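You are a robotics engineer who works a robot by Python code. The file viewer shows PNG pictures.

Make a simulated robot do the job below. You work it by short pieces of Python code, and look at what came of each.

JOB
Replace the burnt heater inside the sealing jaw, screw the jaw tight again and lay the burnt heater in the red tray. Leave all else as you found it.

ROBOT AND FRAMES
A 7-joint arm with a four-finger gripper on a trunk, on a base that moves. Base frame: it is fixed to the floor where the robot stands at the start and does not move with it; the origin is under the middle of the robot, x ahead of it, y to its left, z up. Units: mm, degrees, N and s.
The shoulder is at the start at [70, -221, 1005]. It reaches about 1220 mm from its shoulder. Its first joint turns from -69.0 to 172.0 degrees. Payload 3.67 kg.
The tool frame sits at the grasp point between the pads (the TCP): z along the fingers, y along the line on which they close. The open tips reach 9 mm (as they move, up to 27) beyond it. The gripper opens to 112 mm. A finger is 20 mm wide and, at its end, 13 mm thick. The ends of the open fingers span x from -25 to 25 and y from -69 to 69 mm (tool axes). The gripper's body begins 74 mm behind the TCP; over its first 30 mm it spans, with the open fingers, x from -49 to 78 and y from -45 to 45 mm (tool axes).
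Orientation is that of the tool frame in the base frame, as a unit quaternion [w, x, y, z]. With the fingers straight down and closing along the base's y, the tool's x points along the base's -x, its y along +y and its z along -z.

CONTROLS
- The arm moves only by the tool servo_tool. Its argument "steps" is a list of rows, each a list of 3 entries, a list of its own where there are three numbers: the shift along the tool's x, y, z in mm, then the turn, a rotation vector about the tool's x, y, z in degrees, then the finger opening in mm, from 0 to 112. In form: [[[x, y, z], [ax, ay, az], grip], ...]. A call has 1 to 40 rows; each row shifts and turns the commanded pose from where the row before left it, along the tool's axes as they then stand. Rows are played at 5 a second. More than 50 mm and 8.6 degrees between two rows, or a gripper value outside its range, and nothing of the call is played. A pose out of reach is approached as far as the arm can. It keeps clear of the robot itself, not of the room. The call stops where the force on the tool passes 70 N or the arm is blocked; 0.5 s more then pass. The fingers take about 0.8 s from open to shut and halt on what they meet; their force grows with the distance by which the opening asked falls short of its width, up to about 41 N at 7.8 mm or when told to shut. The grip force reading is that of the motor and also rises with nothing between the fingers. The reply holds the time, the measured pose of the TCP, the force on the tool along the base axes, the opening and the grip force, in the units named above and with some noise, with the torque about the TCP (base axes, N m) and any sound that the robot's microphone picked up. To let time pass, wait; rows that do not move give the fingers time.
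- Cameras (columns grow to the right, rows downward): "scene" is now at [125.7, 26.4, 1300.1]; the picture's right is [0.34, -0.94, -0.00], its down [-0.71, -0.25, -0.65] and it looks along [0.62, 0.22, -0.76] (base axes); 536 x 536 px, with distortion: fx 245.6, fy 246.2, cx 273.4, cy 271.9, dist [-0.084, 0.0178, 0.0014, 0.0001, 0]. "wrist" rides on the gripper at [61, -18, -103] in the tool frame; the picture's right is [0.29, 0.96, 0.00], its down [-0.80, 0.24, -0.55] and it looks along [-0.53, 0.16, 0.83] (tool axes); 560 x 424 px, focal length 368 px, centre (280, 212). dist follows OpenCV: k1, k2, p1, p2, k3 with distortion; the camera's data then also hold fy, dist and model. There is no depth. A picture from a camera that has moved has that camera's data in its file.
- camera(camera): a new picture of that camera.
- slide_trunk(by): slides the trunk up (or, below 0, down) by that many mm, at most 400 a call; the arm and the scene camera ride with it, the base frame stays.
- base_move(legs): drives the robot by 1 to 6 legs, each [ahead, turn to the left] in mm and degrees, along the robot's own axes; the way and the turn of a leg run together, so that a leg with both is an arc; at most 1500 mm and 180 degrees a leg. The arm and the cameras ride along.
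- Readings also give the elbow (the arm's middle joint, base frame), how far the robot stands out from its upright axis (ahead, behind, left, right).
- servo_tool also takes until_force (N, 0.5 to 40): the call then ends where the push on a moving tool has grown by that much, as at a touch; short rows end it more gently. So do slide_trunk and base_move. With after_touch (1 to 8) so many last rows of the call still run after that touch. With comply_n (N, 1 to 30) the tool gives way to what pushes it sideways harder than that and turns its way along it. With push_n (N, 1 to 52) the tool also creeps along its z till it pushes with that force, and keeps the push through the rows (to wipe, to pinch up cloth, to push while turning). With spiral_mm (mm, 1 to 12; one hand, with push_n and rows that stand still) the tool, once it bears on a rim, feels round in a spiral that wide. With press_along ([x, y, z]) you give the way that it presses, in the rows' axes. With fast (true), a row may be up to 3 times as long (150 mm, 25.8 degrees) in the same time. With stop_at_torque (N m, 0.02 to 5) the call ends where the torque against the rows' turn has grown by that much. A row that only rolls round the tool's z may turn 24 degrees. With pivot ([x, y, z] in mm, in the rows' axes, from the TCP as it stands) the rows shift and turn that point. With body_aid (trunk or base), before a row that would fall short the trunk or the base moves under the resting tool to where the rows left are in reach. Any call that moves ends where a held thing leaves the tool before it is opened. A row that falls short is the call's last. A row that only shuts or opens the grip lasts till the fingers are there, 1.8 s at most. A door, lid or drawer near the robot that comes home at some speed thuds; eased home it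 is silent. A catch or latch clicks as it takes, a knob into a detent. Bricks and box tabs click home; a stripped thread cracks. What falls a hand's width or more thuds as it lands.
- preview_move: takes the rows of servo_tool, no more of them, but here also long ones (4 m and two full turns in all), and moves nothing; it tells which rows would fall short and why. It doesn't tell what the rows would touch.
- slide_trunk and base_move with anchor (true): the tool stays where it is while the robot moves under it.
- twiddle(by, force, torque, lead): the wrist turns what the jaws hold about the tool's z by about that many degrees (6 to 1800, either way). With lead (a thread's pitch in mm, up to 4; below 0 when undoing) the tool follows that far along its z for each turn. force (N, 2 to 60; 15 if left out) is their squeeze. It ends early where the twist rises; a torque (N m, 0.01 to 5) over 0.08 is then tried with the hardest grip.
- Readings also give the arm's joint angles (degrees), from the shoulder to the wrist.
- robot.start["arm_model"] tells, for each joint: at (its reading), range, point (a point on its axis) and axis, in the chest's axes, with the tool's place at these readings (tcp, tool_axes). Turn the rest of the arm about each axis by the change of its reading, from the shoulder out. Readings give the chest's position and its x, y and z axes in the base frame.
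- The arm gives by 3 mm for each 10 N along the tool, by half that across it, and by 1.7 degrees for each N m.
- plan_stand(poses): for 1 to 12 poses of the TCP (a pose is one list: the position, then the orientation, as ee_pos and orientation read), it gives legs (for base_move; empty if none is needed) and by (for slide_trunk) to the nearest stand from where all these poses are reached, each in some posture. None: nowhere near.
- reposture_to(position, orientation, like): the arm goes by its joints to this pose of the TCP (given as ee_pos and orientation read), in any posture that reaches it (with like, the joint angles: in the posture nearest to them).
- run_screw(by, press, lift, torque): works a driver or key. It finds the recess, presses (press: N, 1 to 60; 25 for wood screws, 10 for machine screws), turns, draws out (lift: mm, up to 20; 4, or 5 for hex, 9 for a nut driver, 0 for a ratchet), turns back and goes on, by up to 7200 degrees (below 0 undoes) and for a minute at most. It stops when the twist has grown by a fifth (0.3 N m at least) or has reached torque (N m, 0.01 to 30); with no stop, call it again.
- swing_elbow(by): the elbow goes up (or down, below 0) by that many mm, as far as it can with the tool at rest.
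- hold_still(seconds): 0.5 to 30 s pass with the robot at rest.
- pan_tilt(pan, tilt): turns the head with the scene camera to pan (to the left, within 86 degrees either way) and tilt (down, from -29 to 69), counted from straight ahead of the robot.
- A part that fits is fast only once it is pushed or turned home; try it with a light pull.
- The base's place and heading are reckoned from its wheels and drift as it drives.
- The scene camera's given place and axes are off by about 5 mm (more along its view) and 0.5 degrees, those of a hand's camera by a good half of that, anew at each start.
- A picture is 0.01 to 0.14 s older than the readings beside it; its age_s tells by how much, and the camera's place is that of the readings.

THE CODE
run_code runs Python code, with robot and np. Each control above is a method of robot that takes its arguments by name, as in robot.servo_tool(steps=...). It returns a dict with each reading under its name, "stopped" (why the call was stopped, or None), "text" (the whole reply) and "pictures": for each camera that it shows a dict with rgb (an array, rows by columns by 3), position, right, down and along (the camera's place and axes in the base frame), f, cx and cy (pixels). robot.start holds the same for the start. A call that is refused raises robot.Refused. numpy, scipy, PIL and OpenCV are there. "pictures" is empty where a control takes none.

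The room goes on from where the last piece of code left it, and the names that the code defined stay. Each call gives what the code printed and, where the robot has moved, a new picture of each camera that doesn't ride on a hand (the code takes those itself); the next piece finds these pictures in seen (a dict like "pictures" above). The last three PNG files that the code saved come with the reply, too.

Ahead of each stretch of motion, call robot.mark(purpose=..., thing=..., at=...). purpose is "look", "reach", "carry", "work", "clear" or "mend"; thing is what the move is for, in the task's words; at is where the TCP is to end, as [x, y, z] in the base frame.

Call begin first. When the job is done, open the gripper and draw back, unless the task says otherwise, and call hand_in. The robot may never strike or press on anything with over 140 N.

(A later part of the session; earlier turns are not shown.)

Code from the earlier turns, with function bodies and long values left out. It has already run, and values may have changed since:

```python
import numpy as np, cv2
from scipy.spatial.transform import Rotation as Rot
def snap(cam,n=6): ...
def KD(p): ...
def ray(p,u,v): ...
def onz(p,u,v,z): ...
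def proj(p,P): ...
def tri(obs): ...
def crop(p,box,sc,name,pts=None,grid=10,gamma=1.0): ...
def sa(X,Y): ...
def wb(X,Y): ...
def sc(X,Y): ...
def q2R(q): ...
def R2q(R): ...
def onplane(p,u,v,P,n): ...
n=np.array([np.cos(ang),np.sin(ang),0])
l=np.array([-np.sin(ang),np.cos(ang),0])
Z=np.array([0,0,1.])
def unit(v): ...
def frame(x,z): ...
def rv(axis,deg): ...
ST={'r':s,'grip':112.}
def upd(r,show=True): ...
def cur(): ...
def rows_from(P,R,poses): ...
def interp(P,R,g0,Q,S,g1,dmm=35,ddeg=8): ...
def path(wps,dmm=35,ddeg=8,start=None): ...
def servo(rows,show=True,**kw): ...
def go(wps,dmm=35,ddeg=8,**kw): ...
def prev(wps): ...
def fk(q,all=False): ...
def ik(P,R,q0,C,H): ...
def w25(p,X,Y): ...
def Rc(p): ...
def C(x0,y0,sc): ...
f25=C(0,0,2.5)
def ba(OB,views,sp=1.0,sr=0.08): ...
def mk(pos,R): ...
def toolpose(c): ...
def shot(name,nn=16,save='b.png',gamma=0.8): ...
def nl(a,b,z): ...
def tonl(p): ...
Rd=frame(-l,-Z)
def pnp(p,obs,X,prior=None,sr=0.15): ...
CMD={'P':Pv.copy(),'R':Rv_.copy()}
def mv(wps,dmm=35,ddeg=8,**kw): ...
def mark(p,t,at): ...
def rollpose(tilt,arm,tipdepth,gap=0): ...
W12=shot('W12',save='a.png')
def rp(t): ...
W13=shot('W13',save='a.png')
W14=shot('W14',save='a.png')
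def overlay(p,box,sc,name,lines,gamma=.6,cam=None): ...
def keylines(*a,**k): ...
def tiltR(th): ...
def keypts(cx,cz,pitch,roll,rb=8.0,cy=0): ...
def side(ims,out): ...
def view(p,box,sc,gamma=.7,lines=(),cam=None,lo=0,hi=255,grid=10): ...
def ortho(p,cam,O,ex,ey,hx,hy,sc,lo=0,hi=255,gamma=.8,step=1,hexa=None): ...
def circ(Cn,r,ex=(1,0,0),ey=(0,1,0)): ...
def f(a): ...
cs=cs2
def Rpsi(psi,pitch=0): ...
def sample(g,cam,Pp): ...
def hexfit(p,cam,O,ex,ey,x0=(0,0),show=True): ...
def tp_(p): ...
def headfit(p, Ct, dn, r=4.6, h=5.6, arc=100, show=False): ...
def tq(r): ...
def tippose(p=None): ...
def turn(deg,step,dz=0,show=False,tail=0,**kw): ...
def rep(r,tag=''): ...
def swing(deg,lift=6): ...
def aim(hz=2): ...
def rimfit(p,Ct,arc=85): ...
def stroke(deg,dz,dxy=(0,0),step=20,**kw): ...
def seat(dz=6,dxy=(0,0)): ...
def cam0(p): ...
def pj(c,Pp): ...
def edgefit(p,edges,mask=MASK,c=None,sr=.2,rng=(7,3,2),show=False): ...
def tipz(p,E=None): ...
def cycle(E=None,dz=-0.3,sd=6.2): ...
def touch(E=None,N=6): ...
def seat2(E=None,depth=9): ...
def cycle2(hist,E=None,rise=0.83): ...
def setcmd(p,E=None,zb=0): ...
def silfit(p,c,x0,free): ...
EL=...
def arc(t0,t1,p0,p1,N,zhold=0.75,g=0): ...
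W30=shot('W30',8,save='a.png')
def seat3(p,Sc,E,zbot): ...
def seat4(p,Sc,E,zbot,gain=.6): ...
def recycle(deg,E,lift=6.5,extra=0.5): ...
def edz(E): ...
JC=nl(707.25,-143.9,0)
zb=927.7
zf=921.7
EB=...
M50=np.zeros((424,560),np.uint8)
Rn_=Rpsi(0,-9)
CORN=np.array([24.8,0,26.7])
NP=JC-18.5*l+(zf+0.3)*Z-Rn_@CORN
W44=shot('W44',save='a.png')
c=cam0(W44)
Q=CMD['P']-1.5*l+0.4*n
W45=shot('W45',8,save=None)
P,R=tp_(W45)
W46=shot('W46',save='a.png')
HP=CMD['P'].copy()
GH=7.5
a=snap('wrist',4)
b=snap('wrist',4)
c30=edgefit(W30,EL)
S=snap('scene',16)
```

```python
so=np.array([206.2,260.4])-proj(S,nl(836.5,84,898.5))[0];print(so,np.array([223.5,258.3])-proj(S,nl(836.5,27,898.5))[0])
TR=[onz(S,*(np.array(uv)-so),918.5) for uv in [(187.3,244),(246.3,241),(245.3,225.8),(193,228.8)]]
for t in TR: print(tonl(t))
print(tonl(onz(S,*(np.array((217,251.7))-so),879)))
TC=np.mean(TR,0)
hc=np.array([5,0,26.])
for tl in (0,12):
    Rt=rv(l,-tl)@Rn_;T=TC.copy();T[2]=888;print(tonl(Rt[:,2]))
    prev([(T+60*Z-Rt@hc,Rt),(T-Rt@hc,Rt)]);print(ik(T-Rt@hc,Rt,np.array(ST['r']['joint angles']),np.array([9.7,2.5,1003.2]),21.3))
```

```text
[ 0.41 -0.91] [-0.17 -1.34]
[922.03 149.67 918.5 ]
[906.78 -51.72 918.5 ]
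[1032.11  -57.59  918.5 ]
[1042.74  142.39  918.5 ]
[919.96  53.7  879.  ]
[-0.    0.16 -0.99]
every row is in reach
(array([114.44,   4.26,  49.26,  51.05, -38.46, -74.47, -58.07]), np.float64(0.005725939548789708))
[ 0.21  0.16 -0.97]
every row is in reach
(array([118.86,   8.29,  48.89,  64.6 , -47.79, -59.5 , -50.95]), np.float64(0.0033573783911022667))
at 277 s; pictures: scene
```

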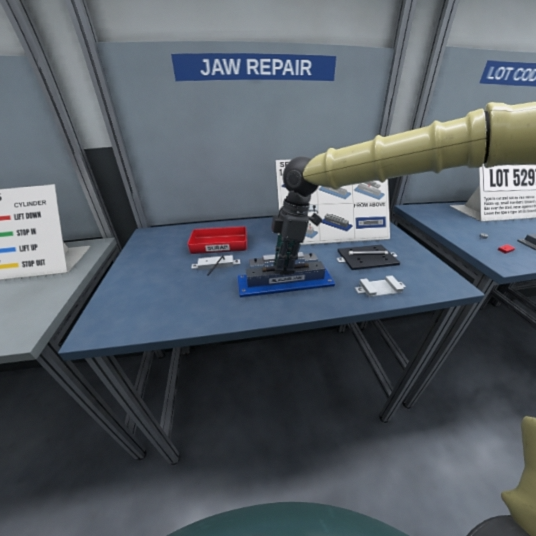

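```python
def bez(pts,N):
    pts=np.array(pts,float);out=[]
    for u in np.arange(1,N+1)/N:
        t=.5*u+.5*(.5-.5*np.cos(np.pi*u));q=pts.copy()
        while len(q)>1: q=q[:-1]*(1-t)+q[1:]*t
        out.append(q[0])
    return out
Rt=rv(Z,-4)@Rn_;T=nl(975,46,888)-Rt@hc
mark('carry','burnt heater',T)
P=CMD['P'];A_=P+22*Z;B_=T+62*Z
w=[(P+10*Z,Rn_,GH),(A_,Rn_,GH)]
ps=bez([A_,A_+15*Z,nl(800,30,990),B_+15*Z-50*n,B_],16)
w+=[(q,rv(Z,-4*(i+1)/16)@Rn_,GH) for i,q in enumerate(ps)]
r=mv(w,dmm=45);W47=shot('W47',8,save='a.png')
```

```text
{'t': 280.9, 'ee_pos': [892.5, 394.3, 975.1], 'orientation': [-0.048, 0.799, -0.596, -0.064], 'wrist_force': [0.3, -0.2, -1.4], 'moment': [0.07, 0.02, -0.01], 'width': 12.1, 'grip_force': 18.2, 'joint angles': [116.3, 4.4, 53.1, 48.7, -40.5, -79.1, -52.9], 'stopped': None}
   >> ["joints allow a turn about the tool's z of: [250.0, -120.0]"]
W47 cam in tool [  63.33  -18.04 -104.02]
at 281 s; pictures: scene, a.png
```

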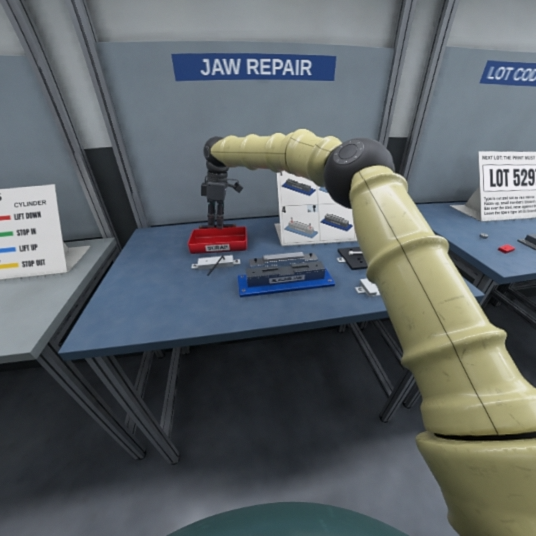

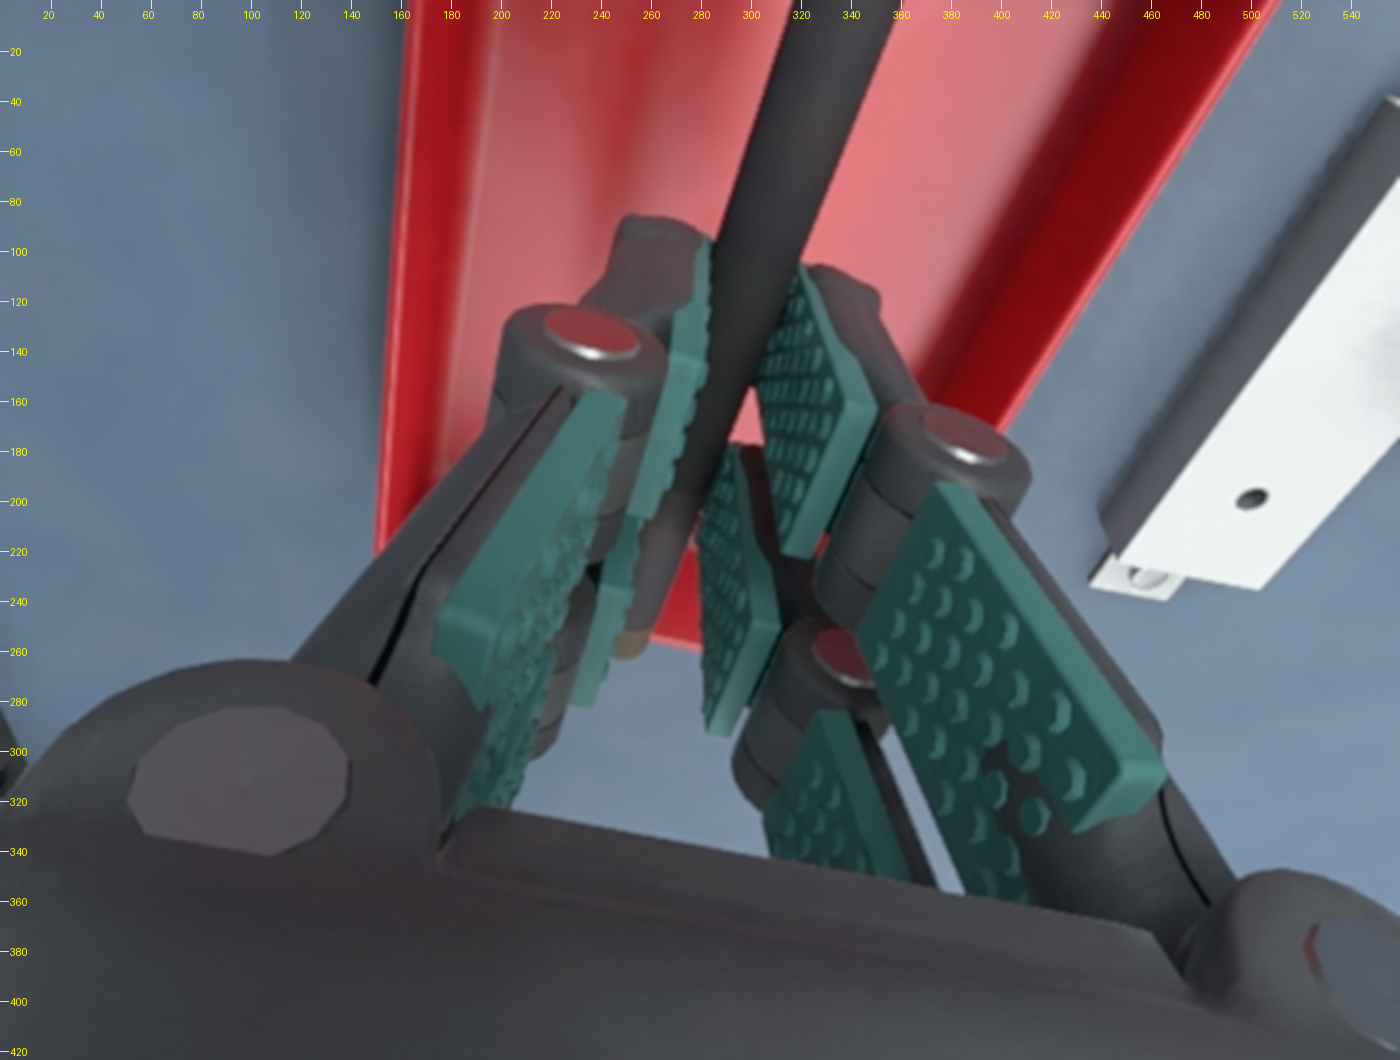

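```python
c=cam0(W47);print([tonl(onz(c,*f25(*uv),918.5)) for uv in [(680,648),(376,540),(403,10),(1005,425),(1275,10)]],tonl(toolpose(c)[0]+Rt@hc))
mv([(T+8*Z,Rt,GH,18)],show=False)
r=mv([(T-6*Z,Rt,GH,2)],until_force=3)
if r['stopped']:
    servo([[[0,0,0],[0,0,0],26]],show=False)
W48=shot('W48',8,save='a.png')
```

```text
[array([960.36, 146.1 , 918.5 ]), array([1035.62,  126.43,  918.5 ]), array([1028.69,   13.25,  918.5 ]), array([910.93,  62.55, 918.5 ]), array([904.82, -14.38, 918.5 ])] [973.91  43.69 951.08]
{'t': 283.7, 'ee_pos': [893.1, 394.9, 914.1], 'orientation': [-0.049, 0.799, -0.596, -0.062], 'wrist_force': [-0.1, 0.8, 1.1], 'moment': [-0.02, 0.0, -0.05], 'width': 12.1, 'grip_force': 18.3, 'joint angles': [113.9, 5.3, 52.1, 52.2, -42.0, -74.0, -52.0], 'stopped': "stopped in row 6: the force on the tool changed by as much as was asked; the commanded pose now lies on the row's line, as far along as the tool got"}
   >> ["joints allow a turn about the tool's z of: [250.0, -120.0]", "stopped in row 6: the force on the tool changed by as much as was asked; the commanded pose now lies on the row's line, as far along as the tool got"]
W48 cam in tool [  63.34  -18.57 -102.07]
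at 284 s; pictures: scene, a.png
```

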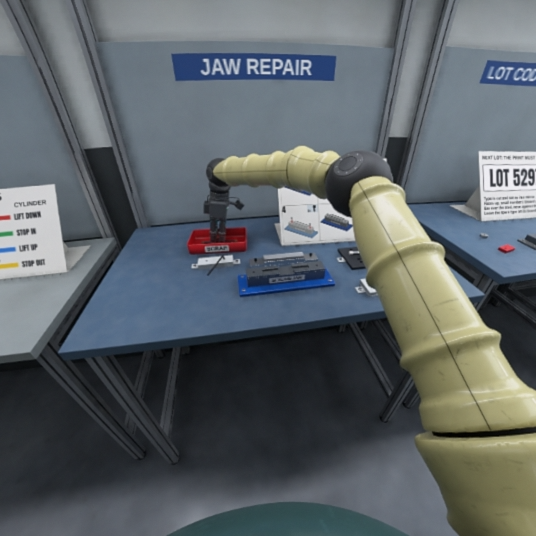

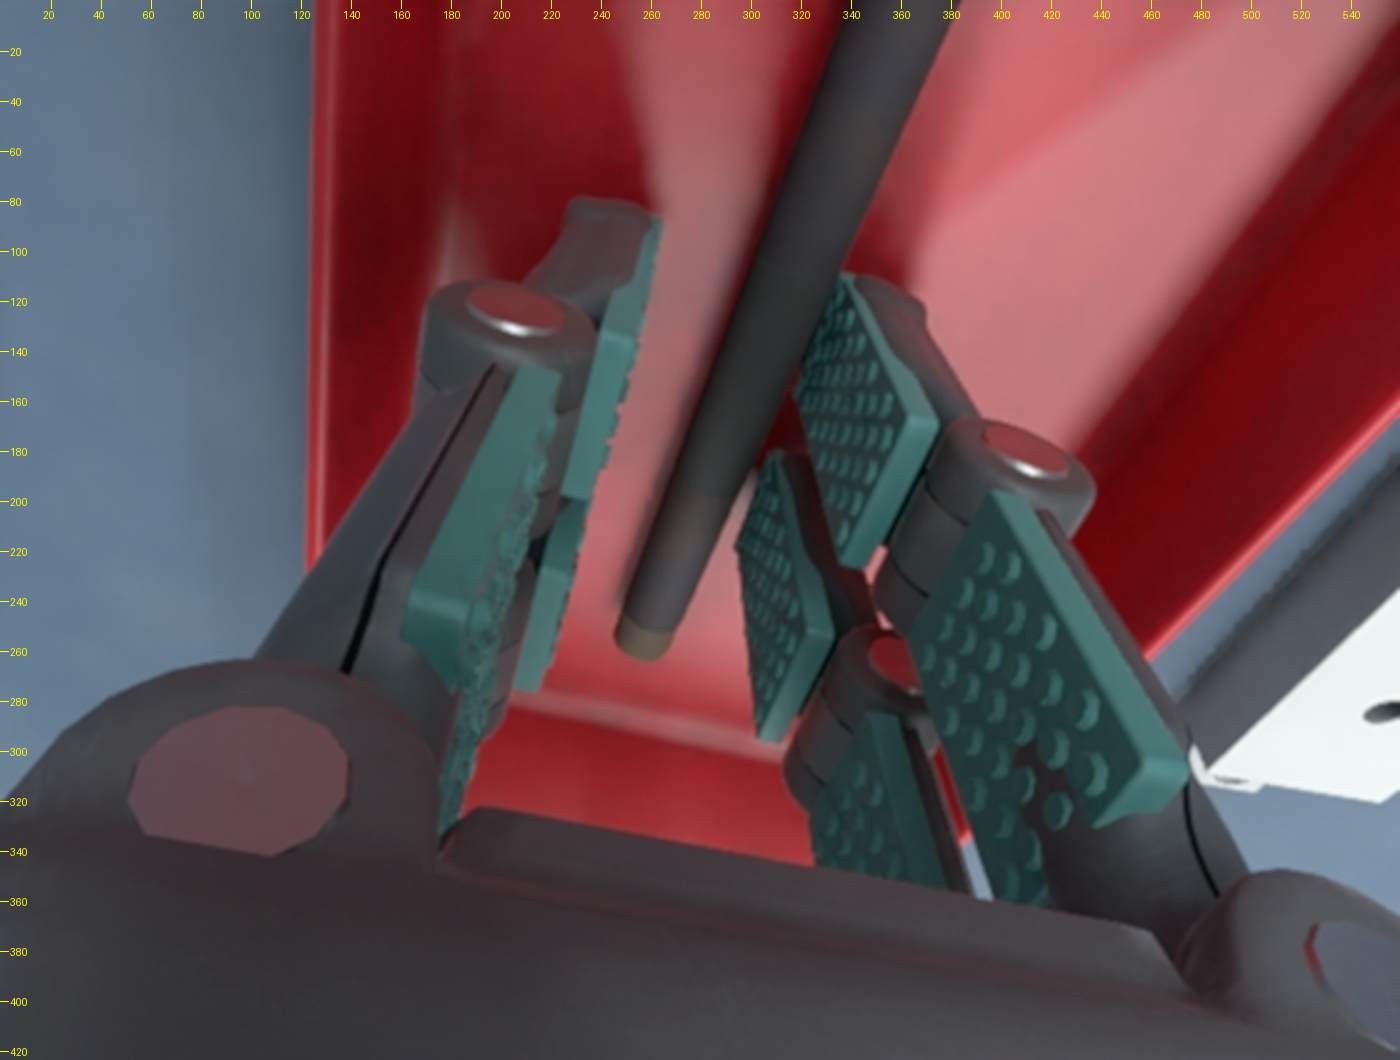

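```python
setcmd(W48);CMD['R']=Rt;P=CMD['P']
Rh=Rpsi(9,-9);HN=nl(793.5,-447.5,897);G_=HN-Rh@hc
mark('clear','burnt heater',P+60*Z)
mv([(P+12*Z,Rt,28),(P+62*Z,Rt,28,26)],show=False)
mark('reach','new heater',G_)
A_=CMD['P'];B_=G_+38*Z
ps=bez([A_,nl(800,60,995),nl(770,-20,990),nl(785,-300,990),B_+25*Z+20*l,B_],20)
w=[(q,Rpsi(4+5*(i+1)/20,-9),28+12*(i+1)/20) for i,q in enumerate(ps)]
print(np.array([tonl(q) for q in ps]).round())
r=mv(w,dmm=48);W49=shot('W49',save='a.png')
c=cam0(W49);ortho(W49,c,HN,Rpsi(9)[:,0],Rpsi(9)[:,1],85,45,8,step=5,gamma=1).save('b.png');P,R=toolpose(c);print(Rpsi(9).T@(P+R@hc-HN))
```

```text
[[ 952.   47.  980.]
 [ 926.   46.  982.]
 [ 900.   42.  985.]
 [ 874.   33.  986.]
 [ 851.   18.  988.]
 [ 831.   -5.  989.]
 [ 815.  -36.  990.]
 [ 803.  -75.  990.]
 [ 795. -120.  990.]
 [ 790. -170.  989.]
 [ 788. -220.  988.]
 [ 788. -269.  986.]
 [ 788. -314.  984.]
 [ 789. -353.  982.]
 [ 791. -384.  979.]
 [ 792. -408.  976.]
 [ 793. -425.  972.]
 [ 793. -436.  968.]
 [ 794. -443.  965.]
 [ 794. -447.  961.]]
{'t': 291.1, 'ee_pos': [894.4, -129.0, 958.3], 'orientation': [-0.052, 0.772, -0.631, -0.062], 'wrist_force': [0.2, -0.4, -0.4], 'moment': [-0.02, 0.0, -0.01], 'width': 40.5, 'grip_force': 0.1, 'joint angles': [139.0, 51.9, 36.7, 88.6, -53.5, -76.0, -61.1], 'stopped': None}
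   >> ["joints allow a turn about the tool's z of: [310.0, -110.0]"]
W49 cam in tool [  63.23  -20.03 -104.32]
[ -1.41   3.68 -37.62]
at 291 s; pictures: scene, a.png, b.png
```

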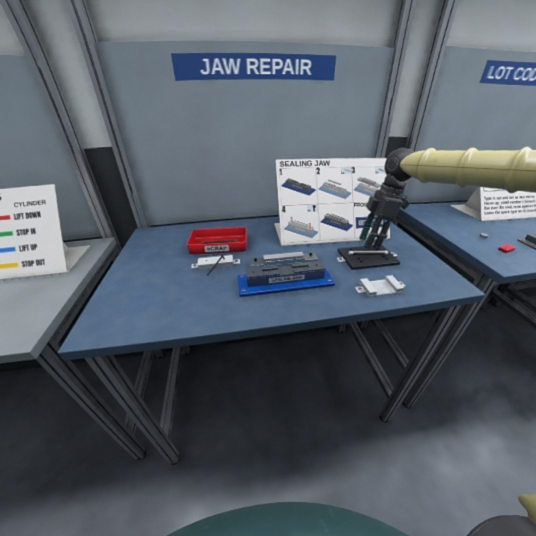

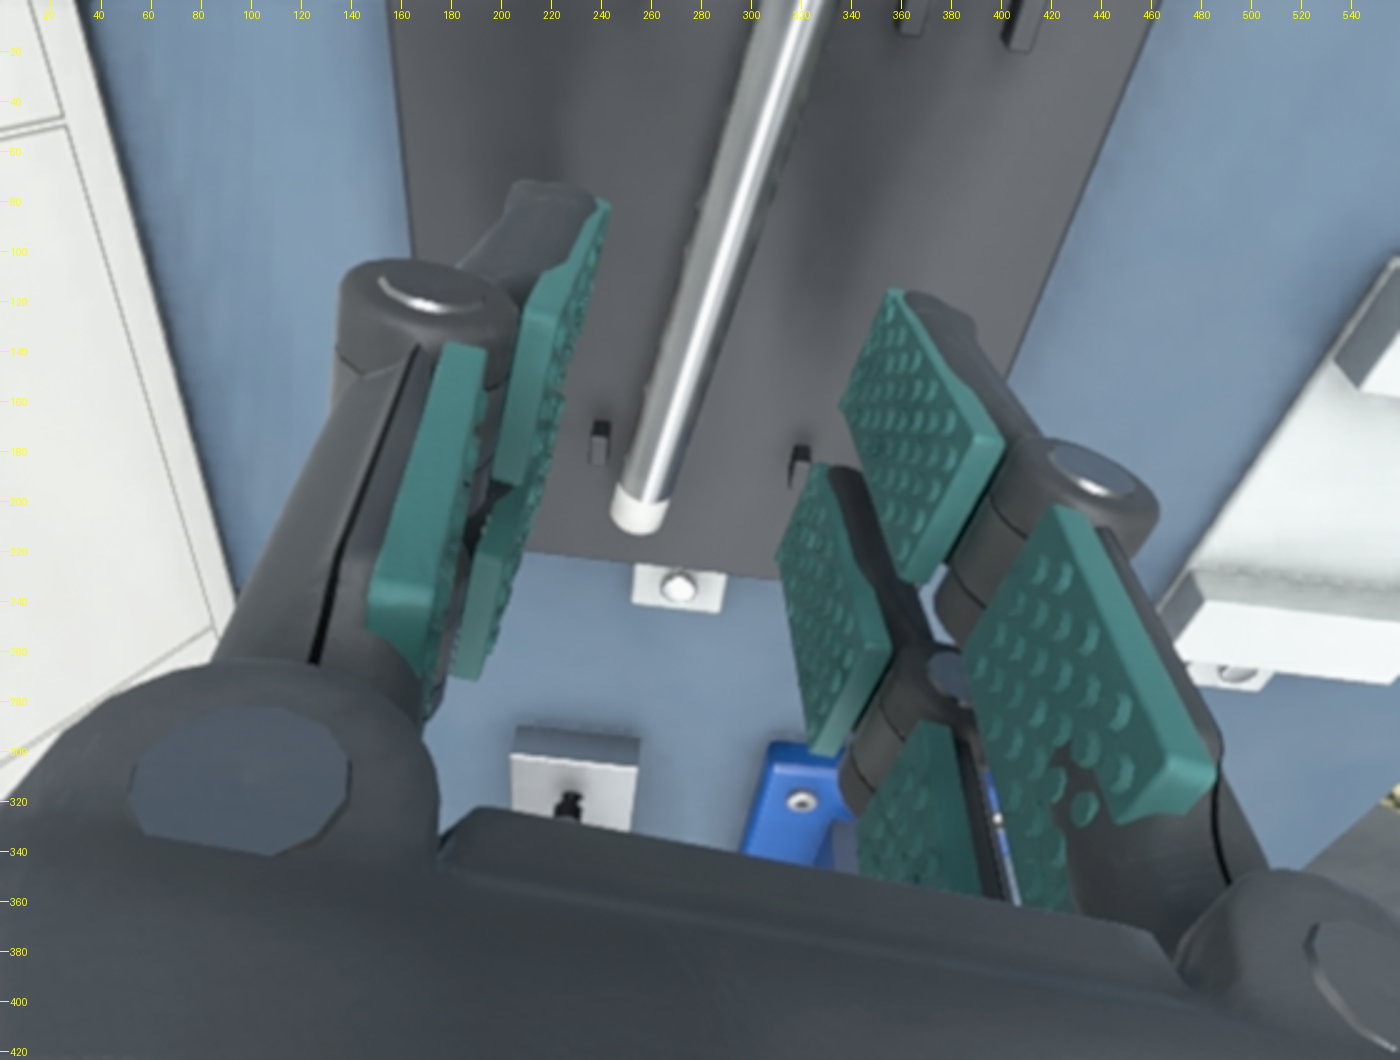

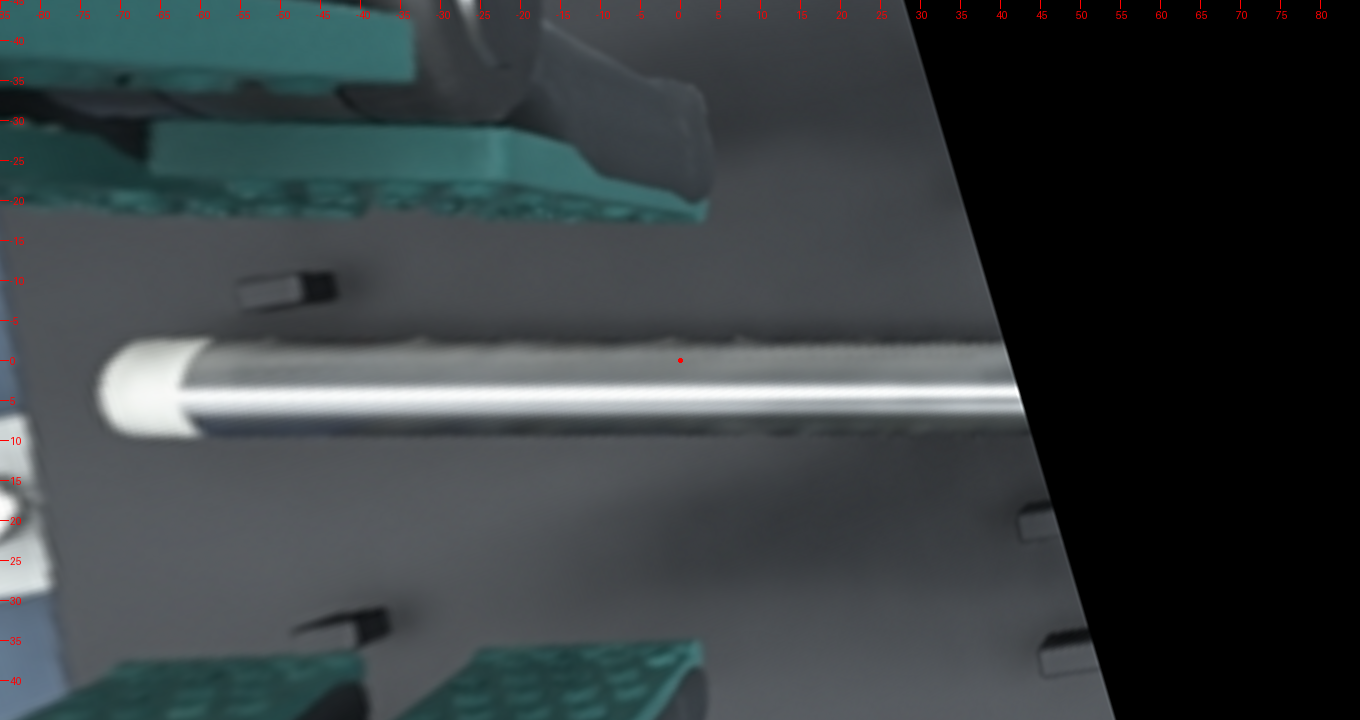

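```python
c49=cam0(W49)
x,e=tri([(c49,*f25(791,461)),(cam0(W14),*f25(50,248)),(cam0(W13),*f25(303,229))]);print('peg top',tonl(x),e)
def axisz(c1,a1,b1,c2,a2,b2):
    o1,d1=ray(c1,*a1);_,e1=ray(c1,*b1);o2,d2=ray(c2,*a2);_,e2=ray(c2,*b2);n2=np.cross(d2,e2)
    return [tonl(o1+d*((o2-o1)@n2)/(d@n2)) for d in (d1,e1)]
print(axisz(c49,f25(642,493),f25(793,4),cam0(W12),f25(326,262),f25(363,4)))
c46=cam0(W46);P,R=toolpose(c46);print('burnt end in tool',R.T@(onz(c46,250,263,zb+6)-P), 'rel corner',tonl(onz(c46,250,263,zb+6)-P-R@CORN))
P,R=toolpose(c49)
for z in (896,898,900): print(z,Rpsi(9).T@(onz(c49,*f25(638,535),z+6)-P-R@CORN))
```

```text
peg top [ 768.64 -403.    896.47] [1.23, 1.3, 1.57]
[array([ 799.76, -388.5 ,  897.78]), array([ 784.79, -488.67,  900.27])]
burnt end in tool [-57.74   1.97  30.04] rel corner [-2.06 82.04  9.7 ]
896 [-86.05   0.74  28.72]
898 [-84.17   0.5   26.72]
900 [-82.3    0.25  24.72]
at 291 s; pictures: none, as the robot has not moved
```

```python
Q=CMD['P']-2.5*Rpsi(9)[:,0]
mv([(Q-31*Z,Rh,20,12)],show=False)
r=mv([(Q-42*Z,Rh,20,1.7)],until_force=4)
W50=shot('W50',save=None);c=cam0(W50);P,R=toolpose(c);zc=(P+R@CORN)[2];print(tonl(P+R@CORN))
ortho(W50,c,P+R@CORN+5.5*Z-30*Rpsi(9)[:,0],Rpsi(9)[:,0],Rpsi(9)[:,1],65,22,10,step=5,gamma=1).save('b.png')
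```

```text
{'t': 293.8, 'ee_pos': [895.4, -127.6, 922.7], 'orientation': [-0.052, 0.771, -0.631, -0.063], 'wrist_force': [-0.9, 1.0, 2.0], 'moment': [-0.06, 0.02, 0.0], 'width': 20.6, 'grip_force': 0.7, 'joint angles': [136.6, 52.4, 36.5, 89.9, -54.8, -73.2, -60.6], 'stopped': "stopped in row 6: the force on the tool changed by as much as was asked; the commanded pose now lies on the row's line, as far along as the tool got"}
   >> ["joints allow a turn about the tool's z of: [310.0, -110.0]", "stopped in row 6: the force on the tool changed by as much as was asked; the commanded pose now lies on the row's line, as far along as the tool got"]
W50 cam in tool [  61.65  -18.88 -103.31]
[ 787.21 -462.05  894.23]
at 294 s; pictures: scene, b.png
```

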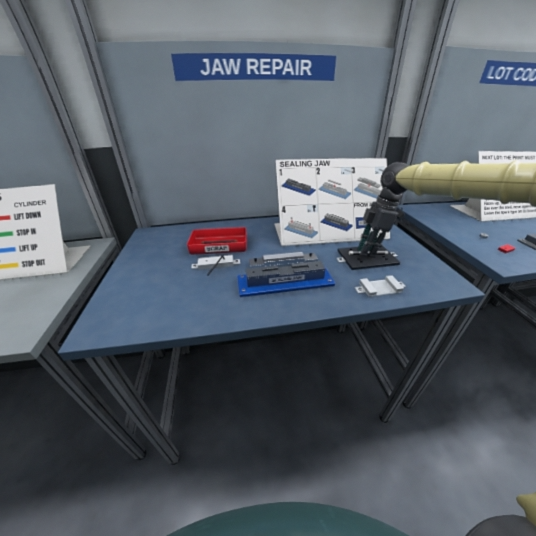

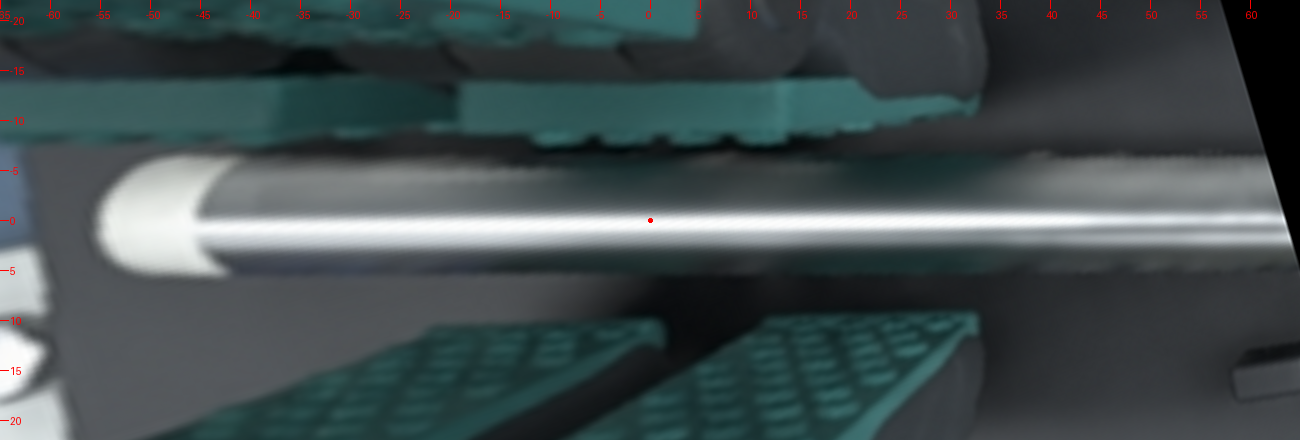

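```python
r=servo([[[0.5,-0.4,-0.3],[0,0,0],14],[[0,0,0],[0,0,0],GH],[[0,0,0],[0,0,0],GH]])
W51=shot('W51',8,save=None);setcmd(W51);CMD['R']=Rh;P=CMD['P']
assert 11<r['width']<13
mark('carry','new heater',HP)
r=mv([(P+6*Z,Rh,GH,3),(P+20*Z,Rh,GH,14)],show=False);a=snap('wrist',4)
assert not r['stopped'] and r['width']>11
A_=CMD['P'];B_=HP+11*Z+1.0*l
ps=bez([A_,A_+50*Z,A_+60*Z+40*l-20*n,B_+25*Z-120*l,B_+22*Z,B_],17)
print(np.array([tonl(q) for q in ps]).round())
r=mv([(q,Rpsi(9*max(0,1-(i+1)/14),-9),GH) for i,q in enumerate(ps)],dmm=48)
W52=shot('W52',save='a.png')
side([view(q,(225,0,385,320),3,gamma=.9,grid=20) for q in (W46,W51,W52)],'b.png')
```

```text
{'t': 294.8, 'ee_pos': [896.3, -128.0, 922.3], 'orientation': [-0.052, 0.771, -0.632, -0.063], 'wrist_force': [0.6, -0.3, -0.1], 'moment': [0.0, 0.02, 0.02], 'width': 11.9, 'grip_force': 19.0, 'joint angles': [136.6, 52.4, 36.5, 89.7, -54.7, -73.3, -60.7], 'stopped': None}
   >> ['mean force: [-0.2, 0.0, 0.43]', "joints allow a turn about the tool's z of: [310.0, -110.0]"]
W51 cam in tool [  61.46  -18.87 -104.79]
[[ 791. -442.  954.]
 [ 790. -440.  962.]
 [ 788. -436.  971.]
 [ 784. -427.  979.]
 [ 778. -413.  986.]
 [ 770. -393.  990.]
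 [ 760. -366.  993.]
 [ 749. -335.  994.]
 [ 738. -300.  993.]
 [ 729. -264.  991.]
 [ 721. -230.  988.]
 [ 715. -200.  984.]
 [ 712. -176.  981.]
 [ 710. -159.  977.]
 [ 709. -149.  973.]
 [ 709. -144.  969.]
 [ 709. -142.  965.]]
{'t': 300.1, 'ee_pos': [713.1, 124.8, 961.8], 'orientation': [-0.044, 0.819, -0.568, -0.064], 'wrist_force': [0.0, 0.2, -1.2], 'moment': [0.0, 0.03, -0.01], 'width': 11.9, 'grip_force': 18.7, 'joint angles': [139.2, 35.7, 44.8, 106.8, -48.7, -64.2, -42.3], 'stopped': None}
   >> ["joints allow a turn about the tool's z of: [270.0, -140.0]"]
W52 cam in tool [  61.78  -18.18 -103.63]
at 300 s; pictures: scene, a.png, b.png
```

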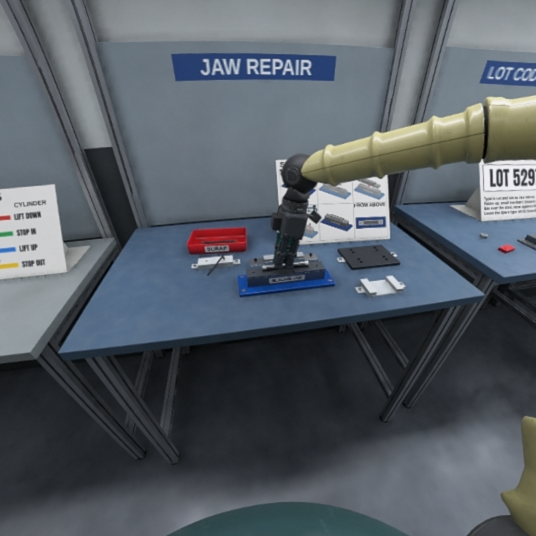

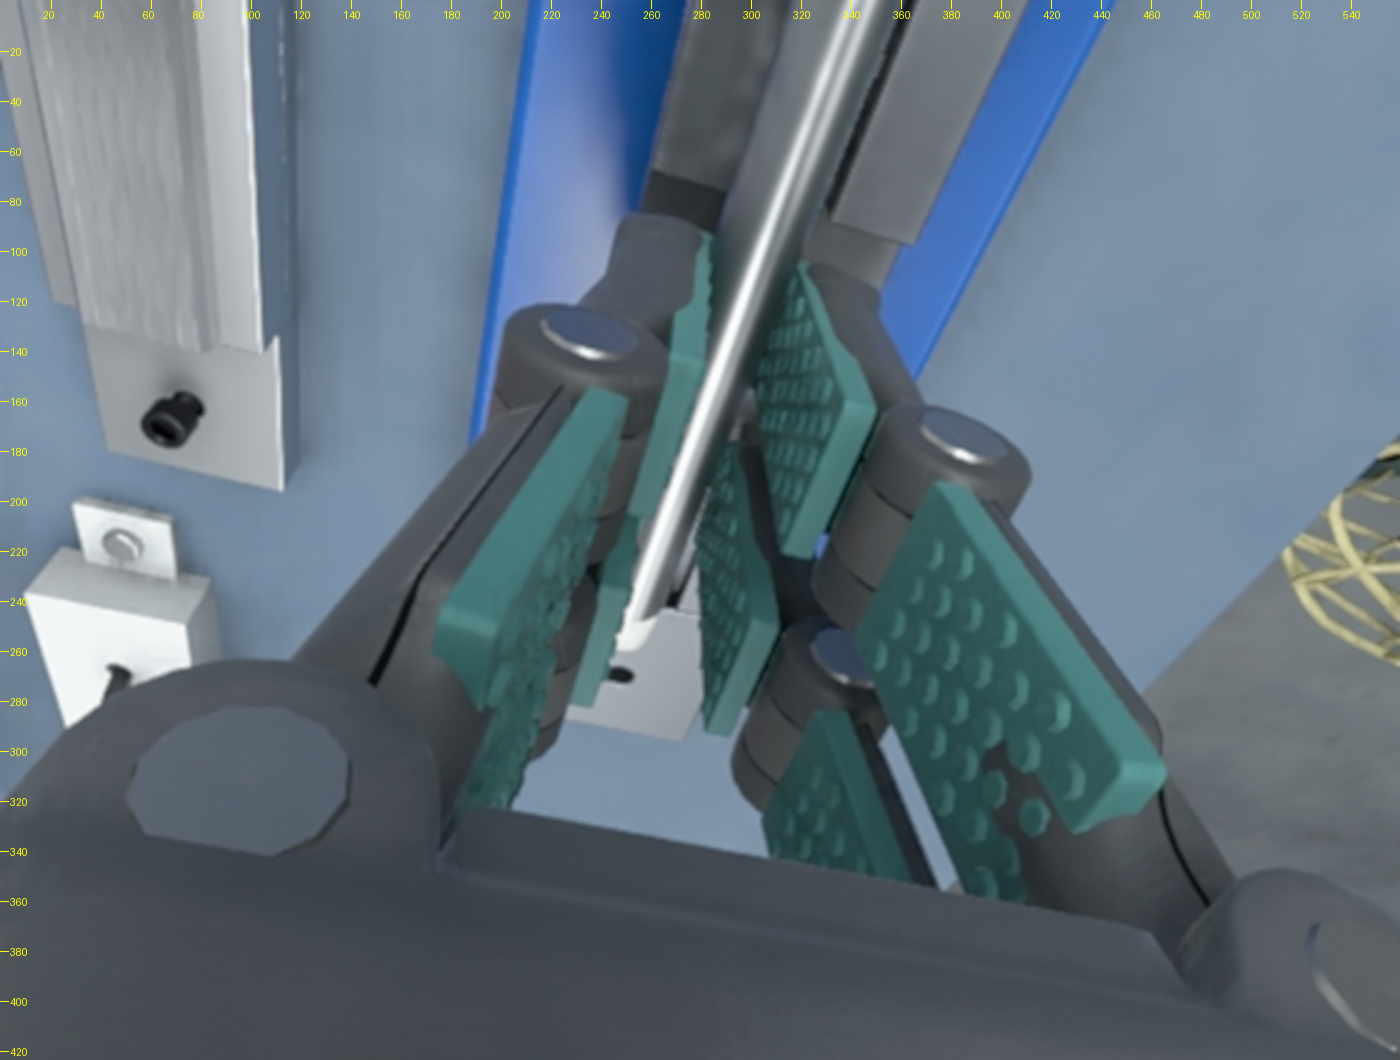

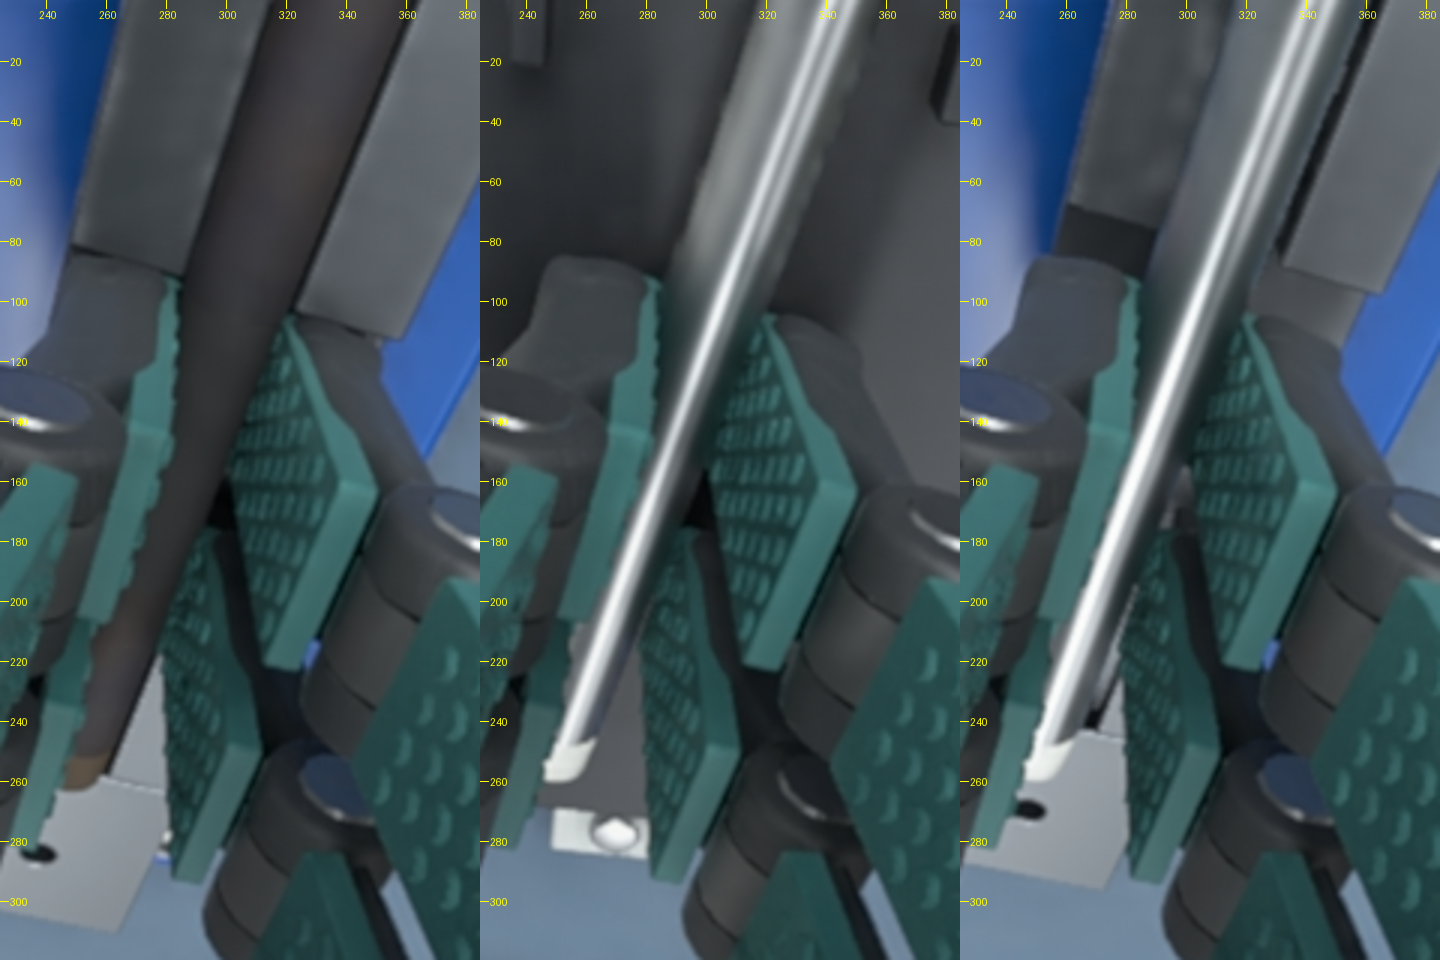

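```python
f46={'a':f25(622,203),'b':f25(896,284),'c':f25(661,777),'g':f25(813,258),'u':f25(247,515),'v':f25(66,473)}
f52={'a':f25(651,169),'b':f25(914,245),'c':f25(685,741),'g':f25(833,222),'u':f25(283,491),'v':f25(107,451)}
XB={k:onz(c46,*uv,zb if k not in 'uv' else 891) for k,uv in f46.items()}
c52=pnp(W52,f52,XB,sr=.3);P,R=toolpose(c52);P46,R46=toolpose(c46);print(tonl(P-P46),np.degrees(Rot.from_matrix(R46.T@R).as_rotvec()))
CMD['P'],CMD['R']=P,R
T=P46+1.2*l
mv([(T+7*Z,R46,GH),(T+7*Z,R46,GH)],show=False);a=snap('wrist',6)
r=mv([(T-3*Z,R46,GH,1.5)],until_force=2.5)
W53=shot('W53',save=None);print(tonl(tp_(W53)[0]-P46))
side([view(q,(225,0,385,320),3,gamma=.9,grid=20) for q in (W46,a,W53)],'b.png')
```

```text
pnp [ 0.47 -0.71 -0.59  0.18 -0.12 -0.31] 0.5830287469330824
[3.14 1.94 9.39] [ 0.08 -0.05  0.76]
{'t': 302.5, 'ee_pos': [711.2, 122.3, 952.9], 'orientation': [-0.047, 0.824, -0.561, -0.066], 'wrist_force': [-0.5, -0.3, -0.1], 'moment': [0.11, 0.09, -0.03], 'width': 11.9, 'grip_force': 19.0, 'joint angles': [138.8, 36.1, 44.5, 107.6, -49.1, -63.5, -43.0], 'stopped': "stopped in row 7: the force on the tool changed by as much as was asked; the commanded pose now lies on the row's line, as far along as the tool got"}
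   >> ["joints allow a turn about the tool's z of: [270.0, -140.0]", "stopped in row 7: the force on the tool changed by as much as was asked; the commanded pose now lies on the row's line, as far along as the tool got"]
W53 cam in tool [  60.63  -17.99 -103.79]
[-1.06  1.54  1.09]
at 302 s; pictures: scene, b.png
```

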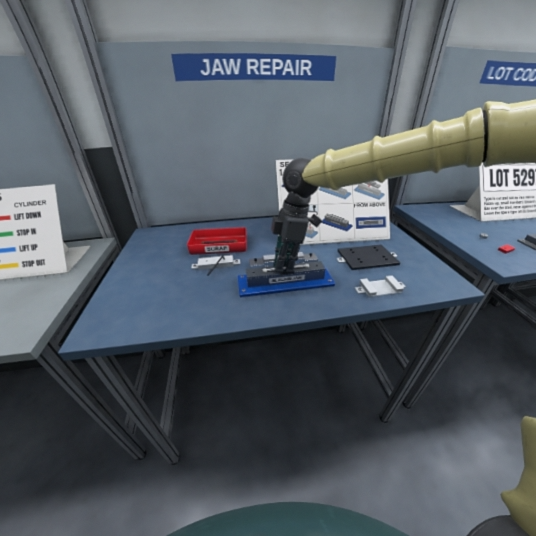

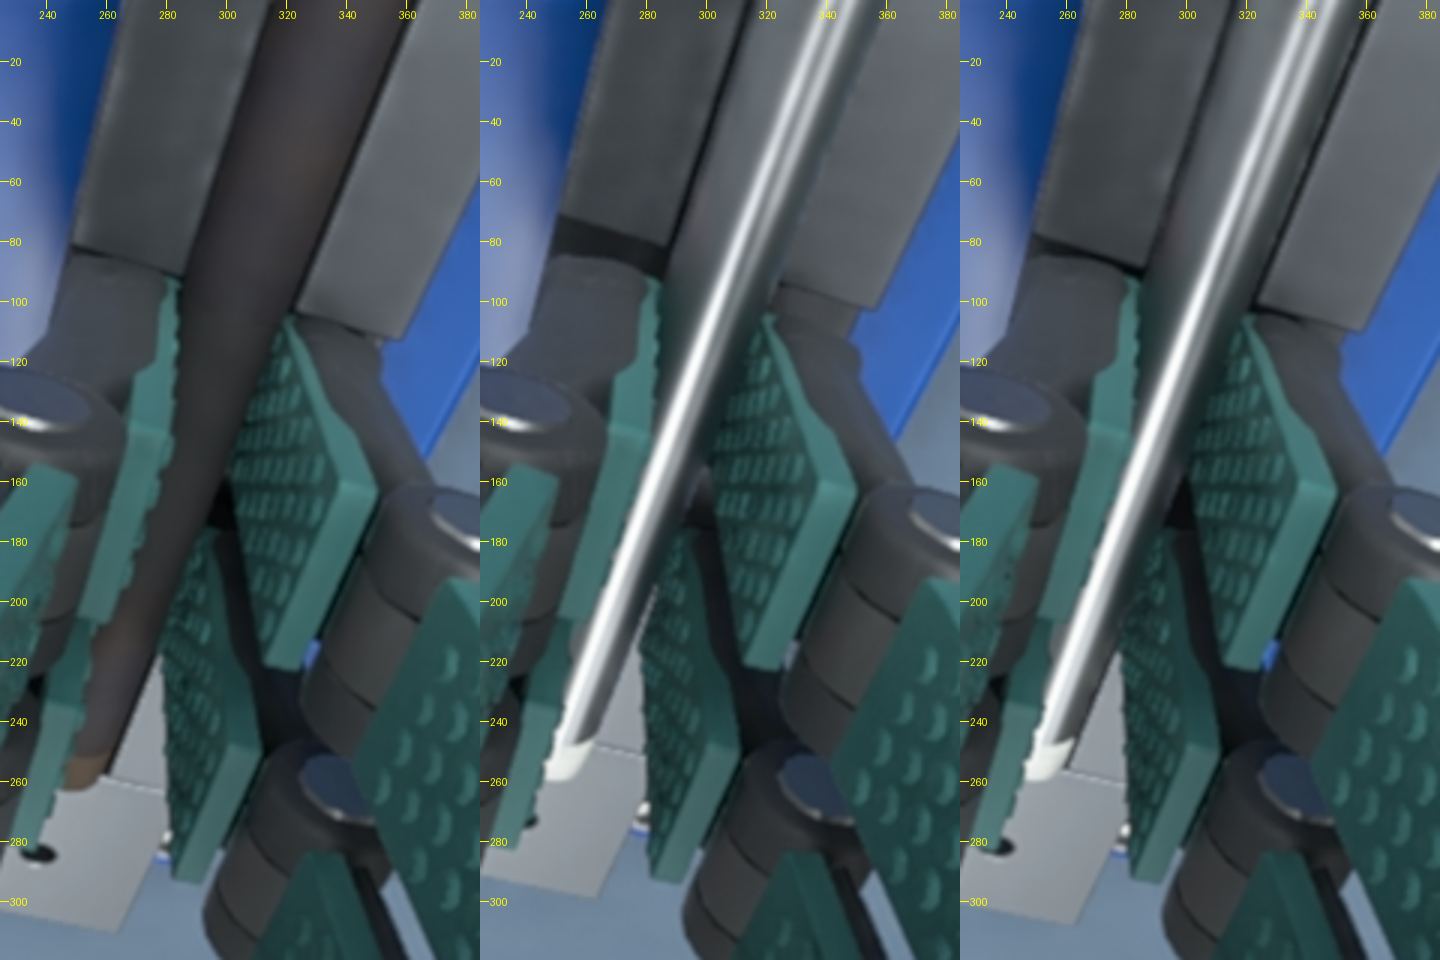

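```python
CMD['P'],CMD['R']=T+0.4*Z,R46
mark('clear','new heater',T+32*Z)
servo([[[0,0,0],[0,0,0],20]],show=False)
P=CMD['P']
mv([(P+10*Z,Rn_,24),(P+24*Z,Rpsi(0,-5),40),(P+36*Z+3*n-3*l,Rd,54)],show=False)
W54=shot('W54',save='a.png')
c54=edgefit(W54,EB,mask=M50,show=True)
ortho(W54,c54,JC+zb*Z+25*l,-l,-n,92,26,7.5,step=5,gamma=.8).save('b.png')
S=snap('scene',16);crop(S,(235,240,340,295),12,'c.png')
```

```text
W54 cam in tool [  61.3   -16.77 -103.24]
edgefit [ 2.48 -1.    4.28 -0.04 -0.02 -0.16] 177 {0: (24, -0.02), 1: (56, 0.04), 2: (55, -0.12), 3: (17, -0.02), 4: (25, 0.04)}
at 304 s; pictures: scene, a.png, b.png, c.png
```

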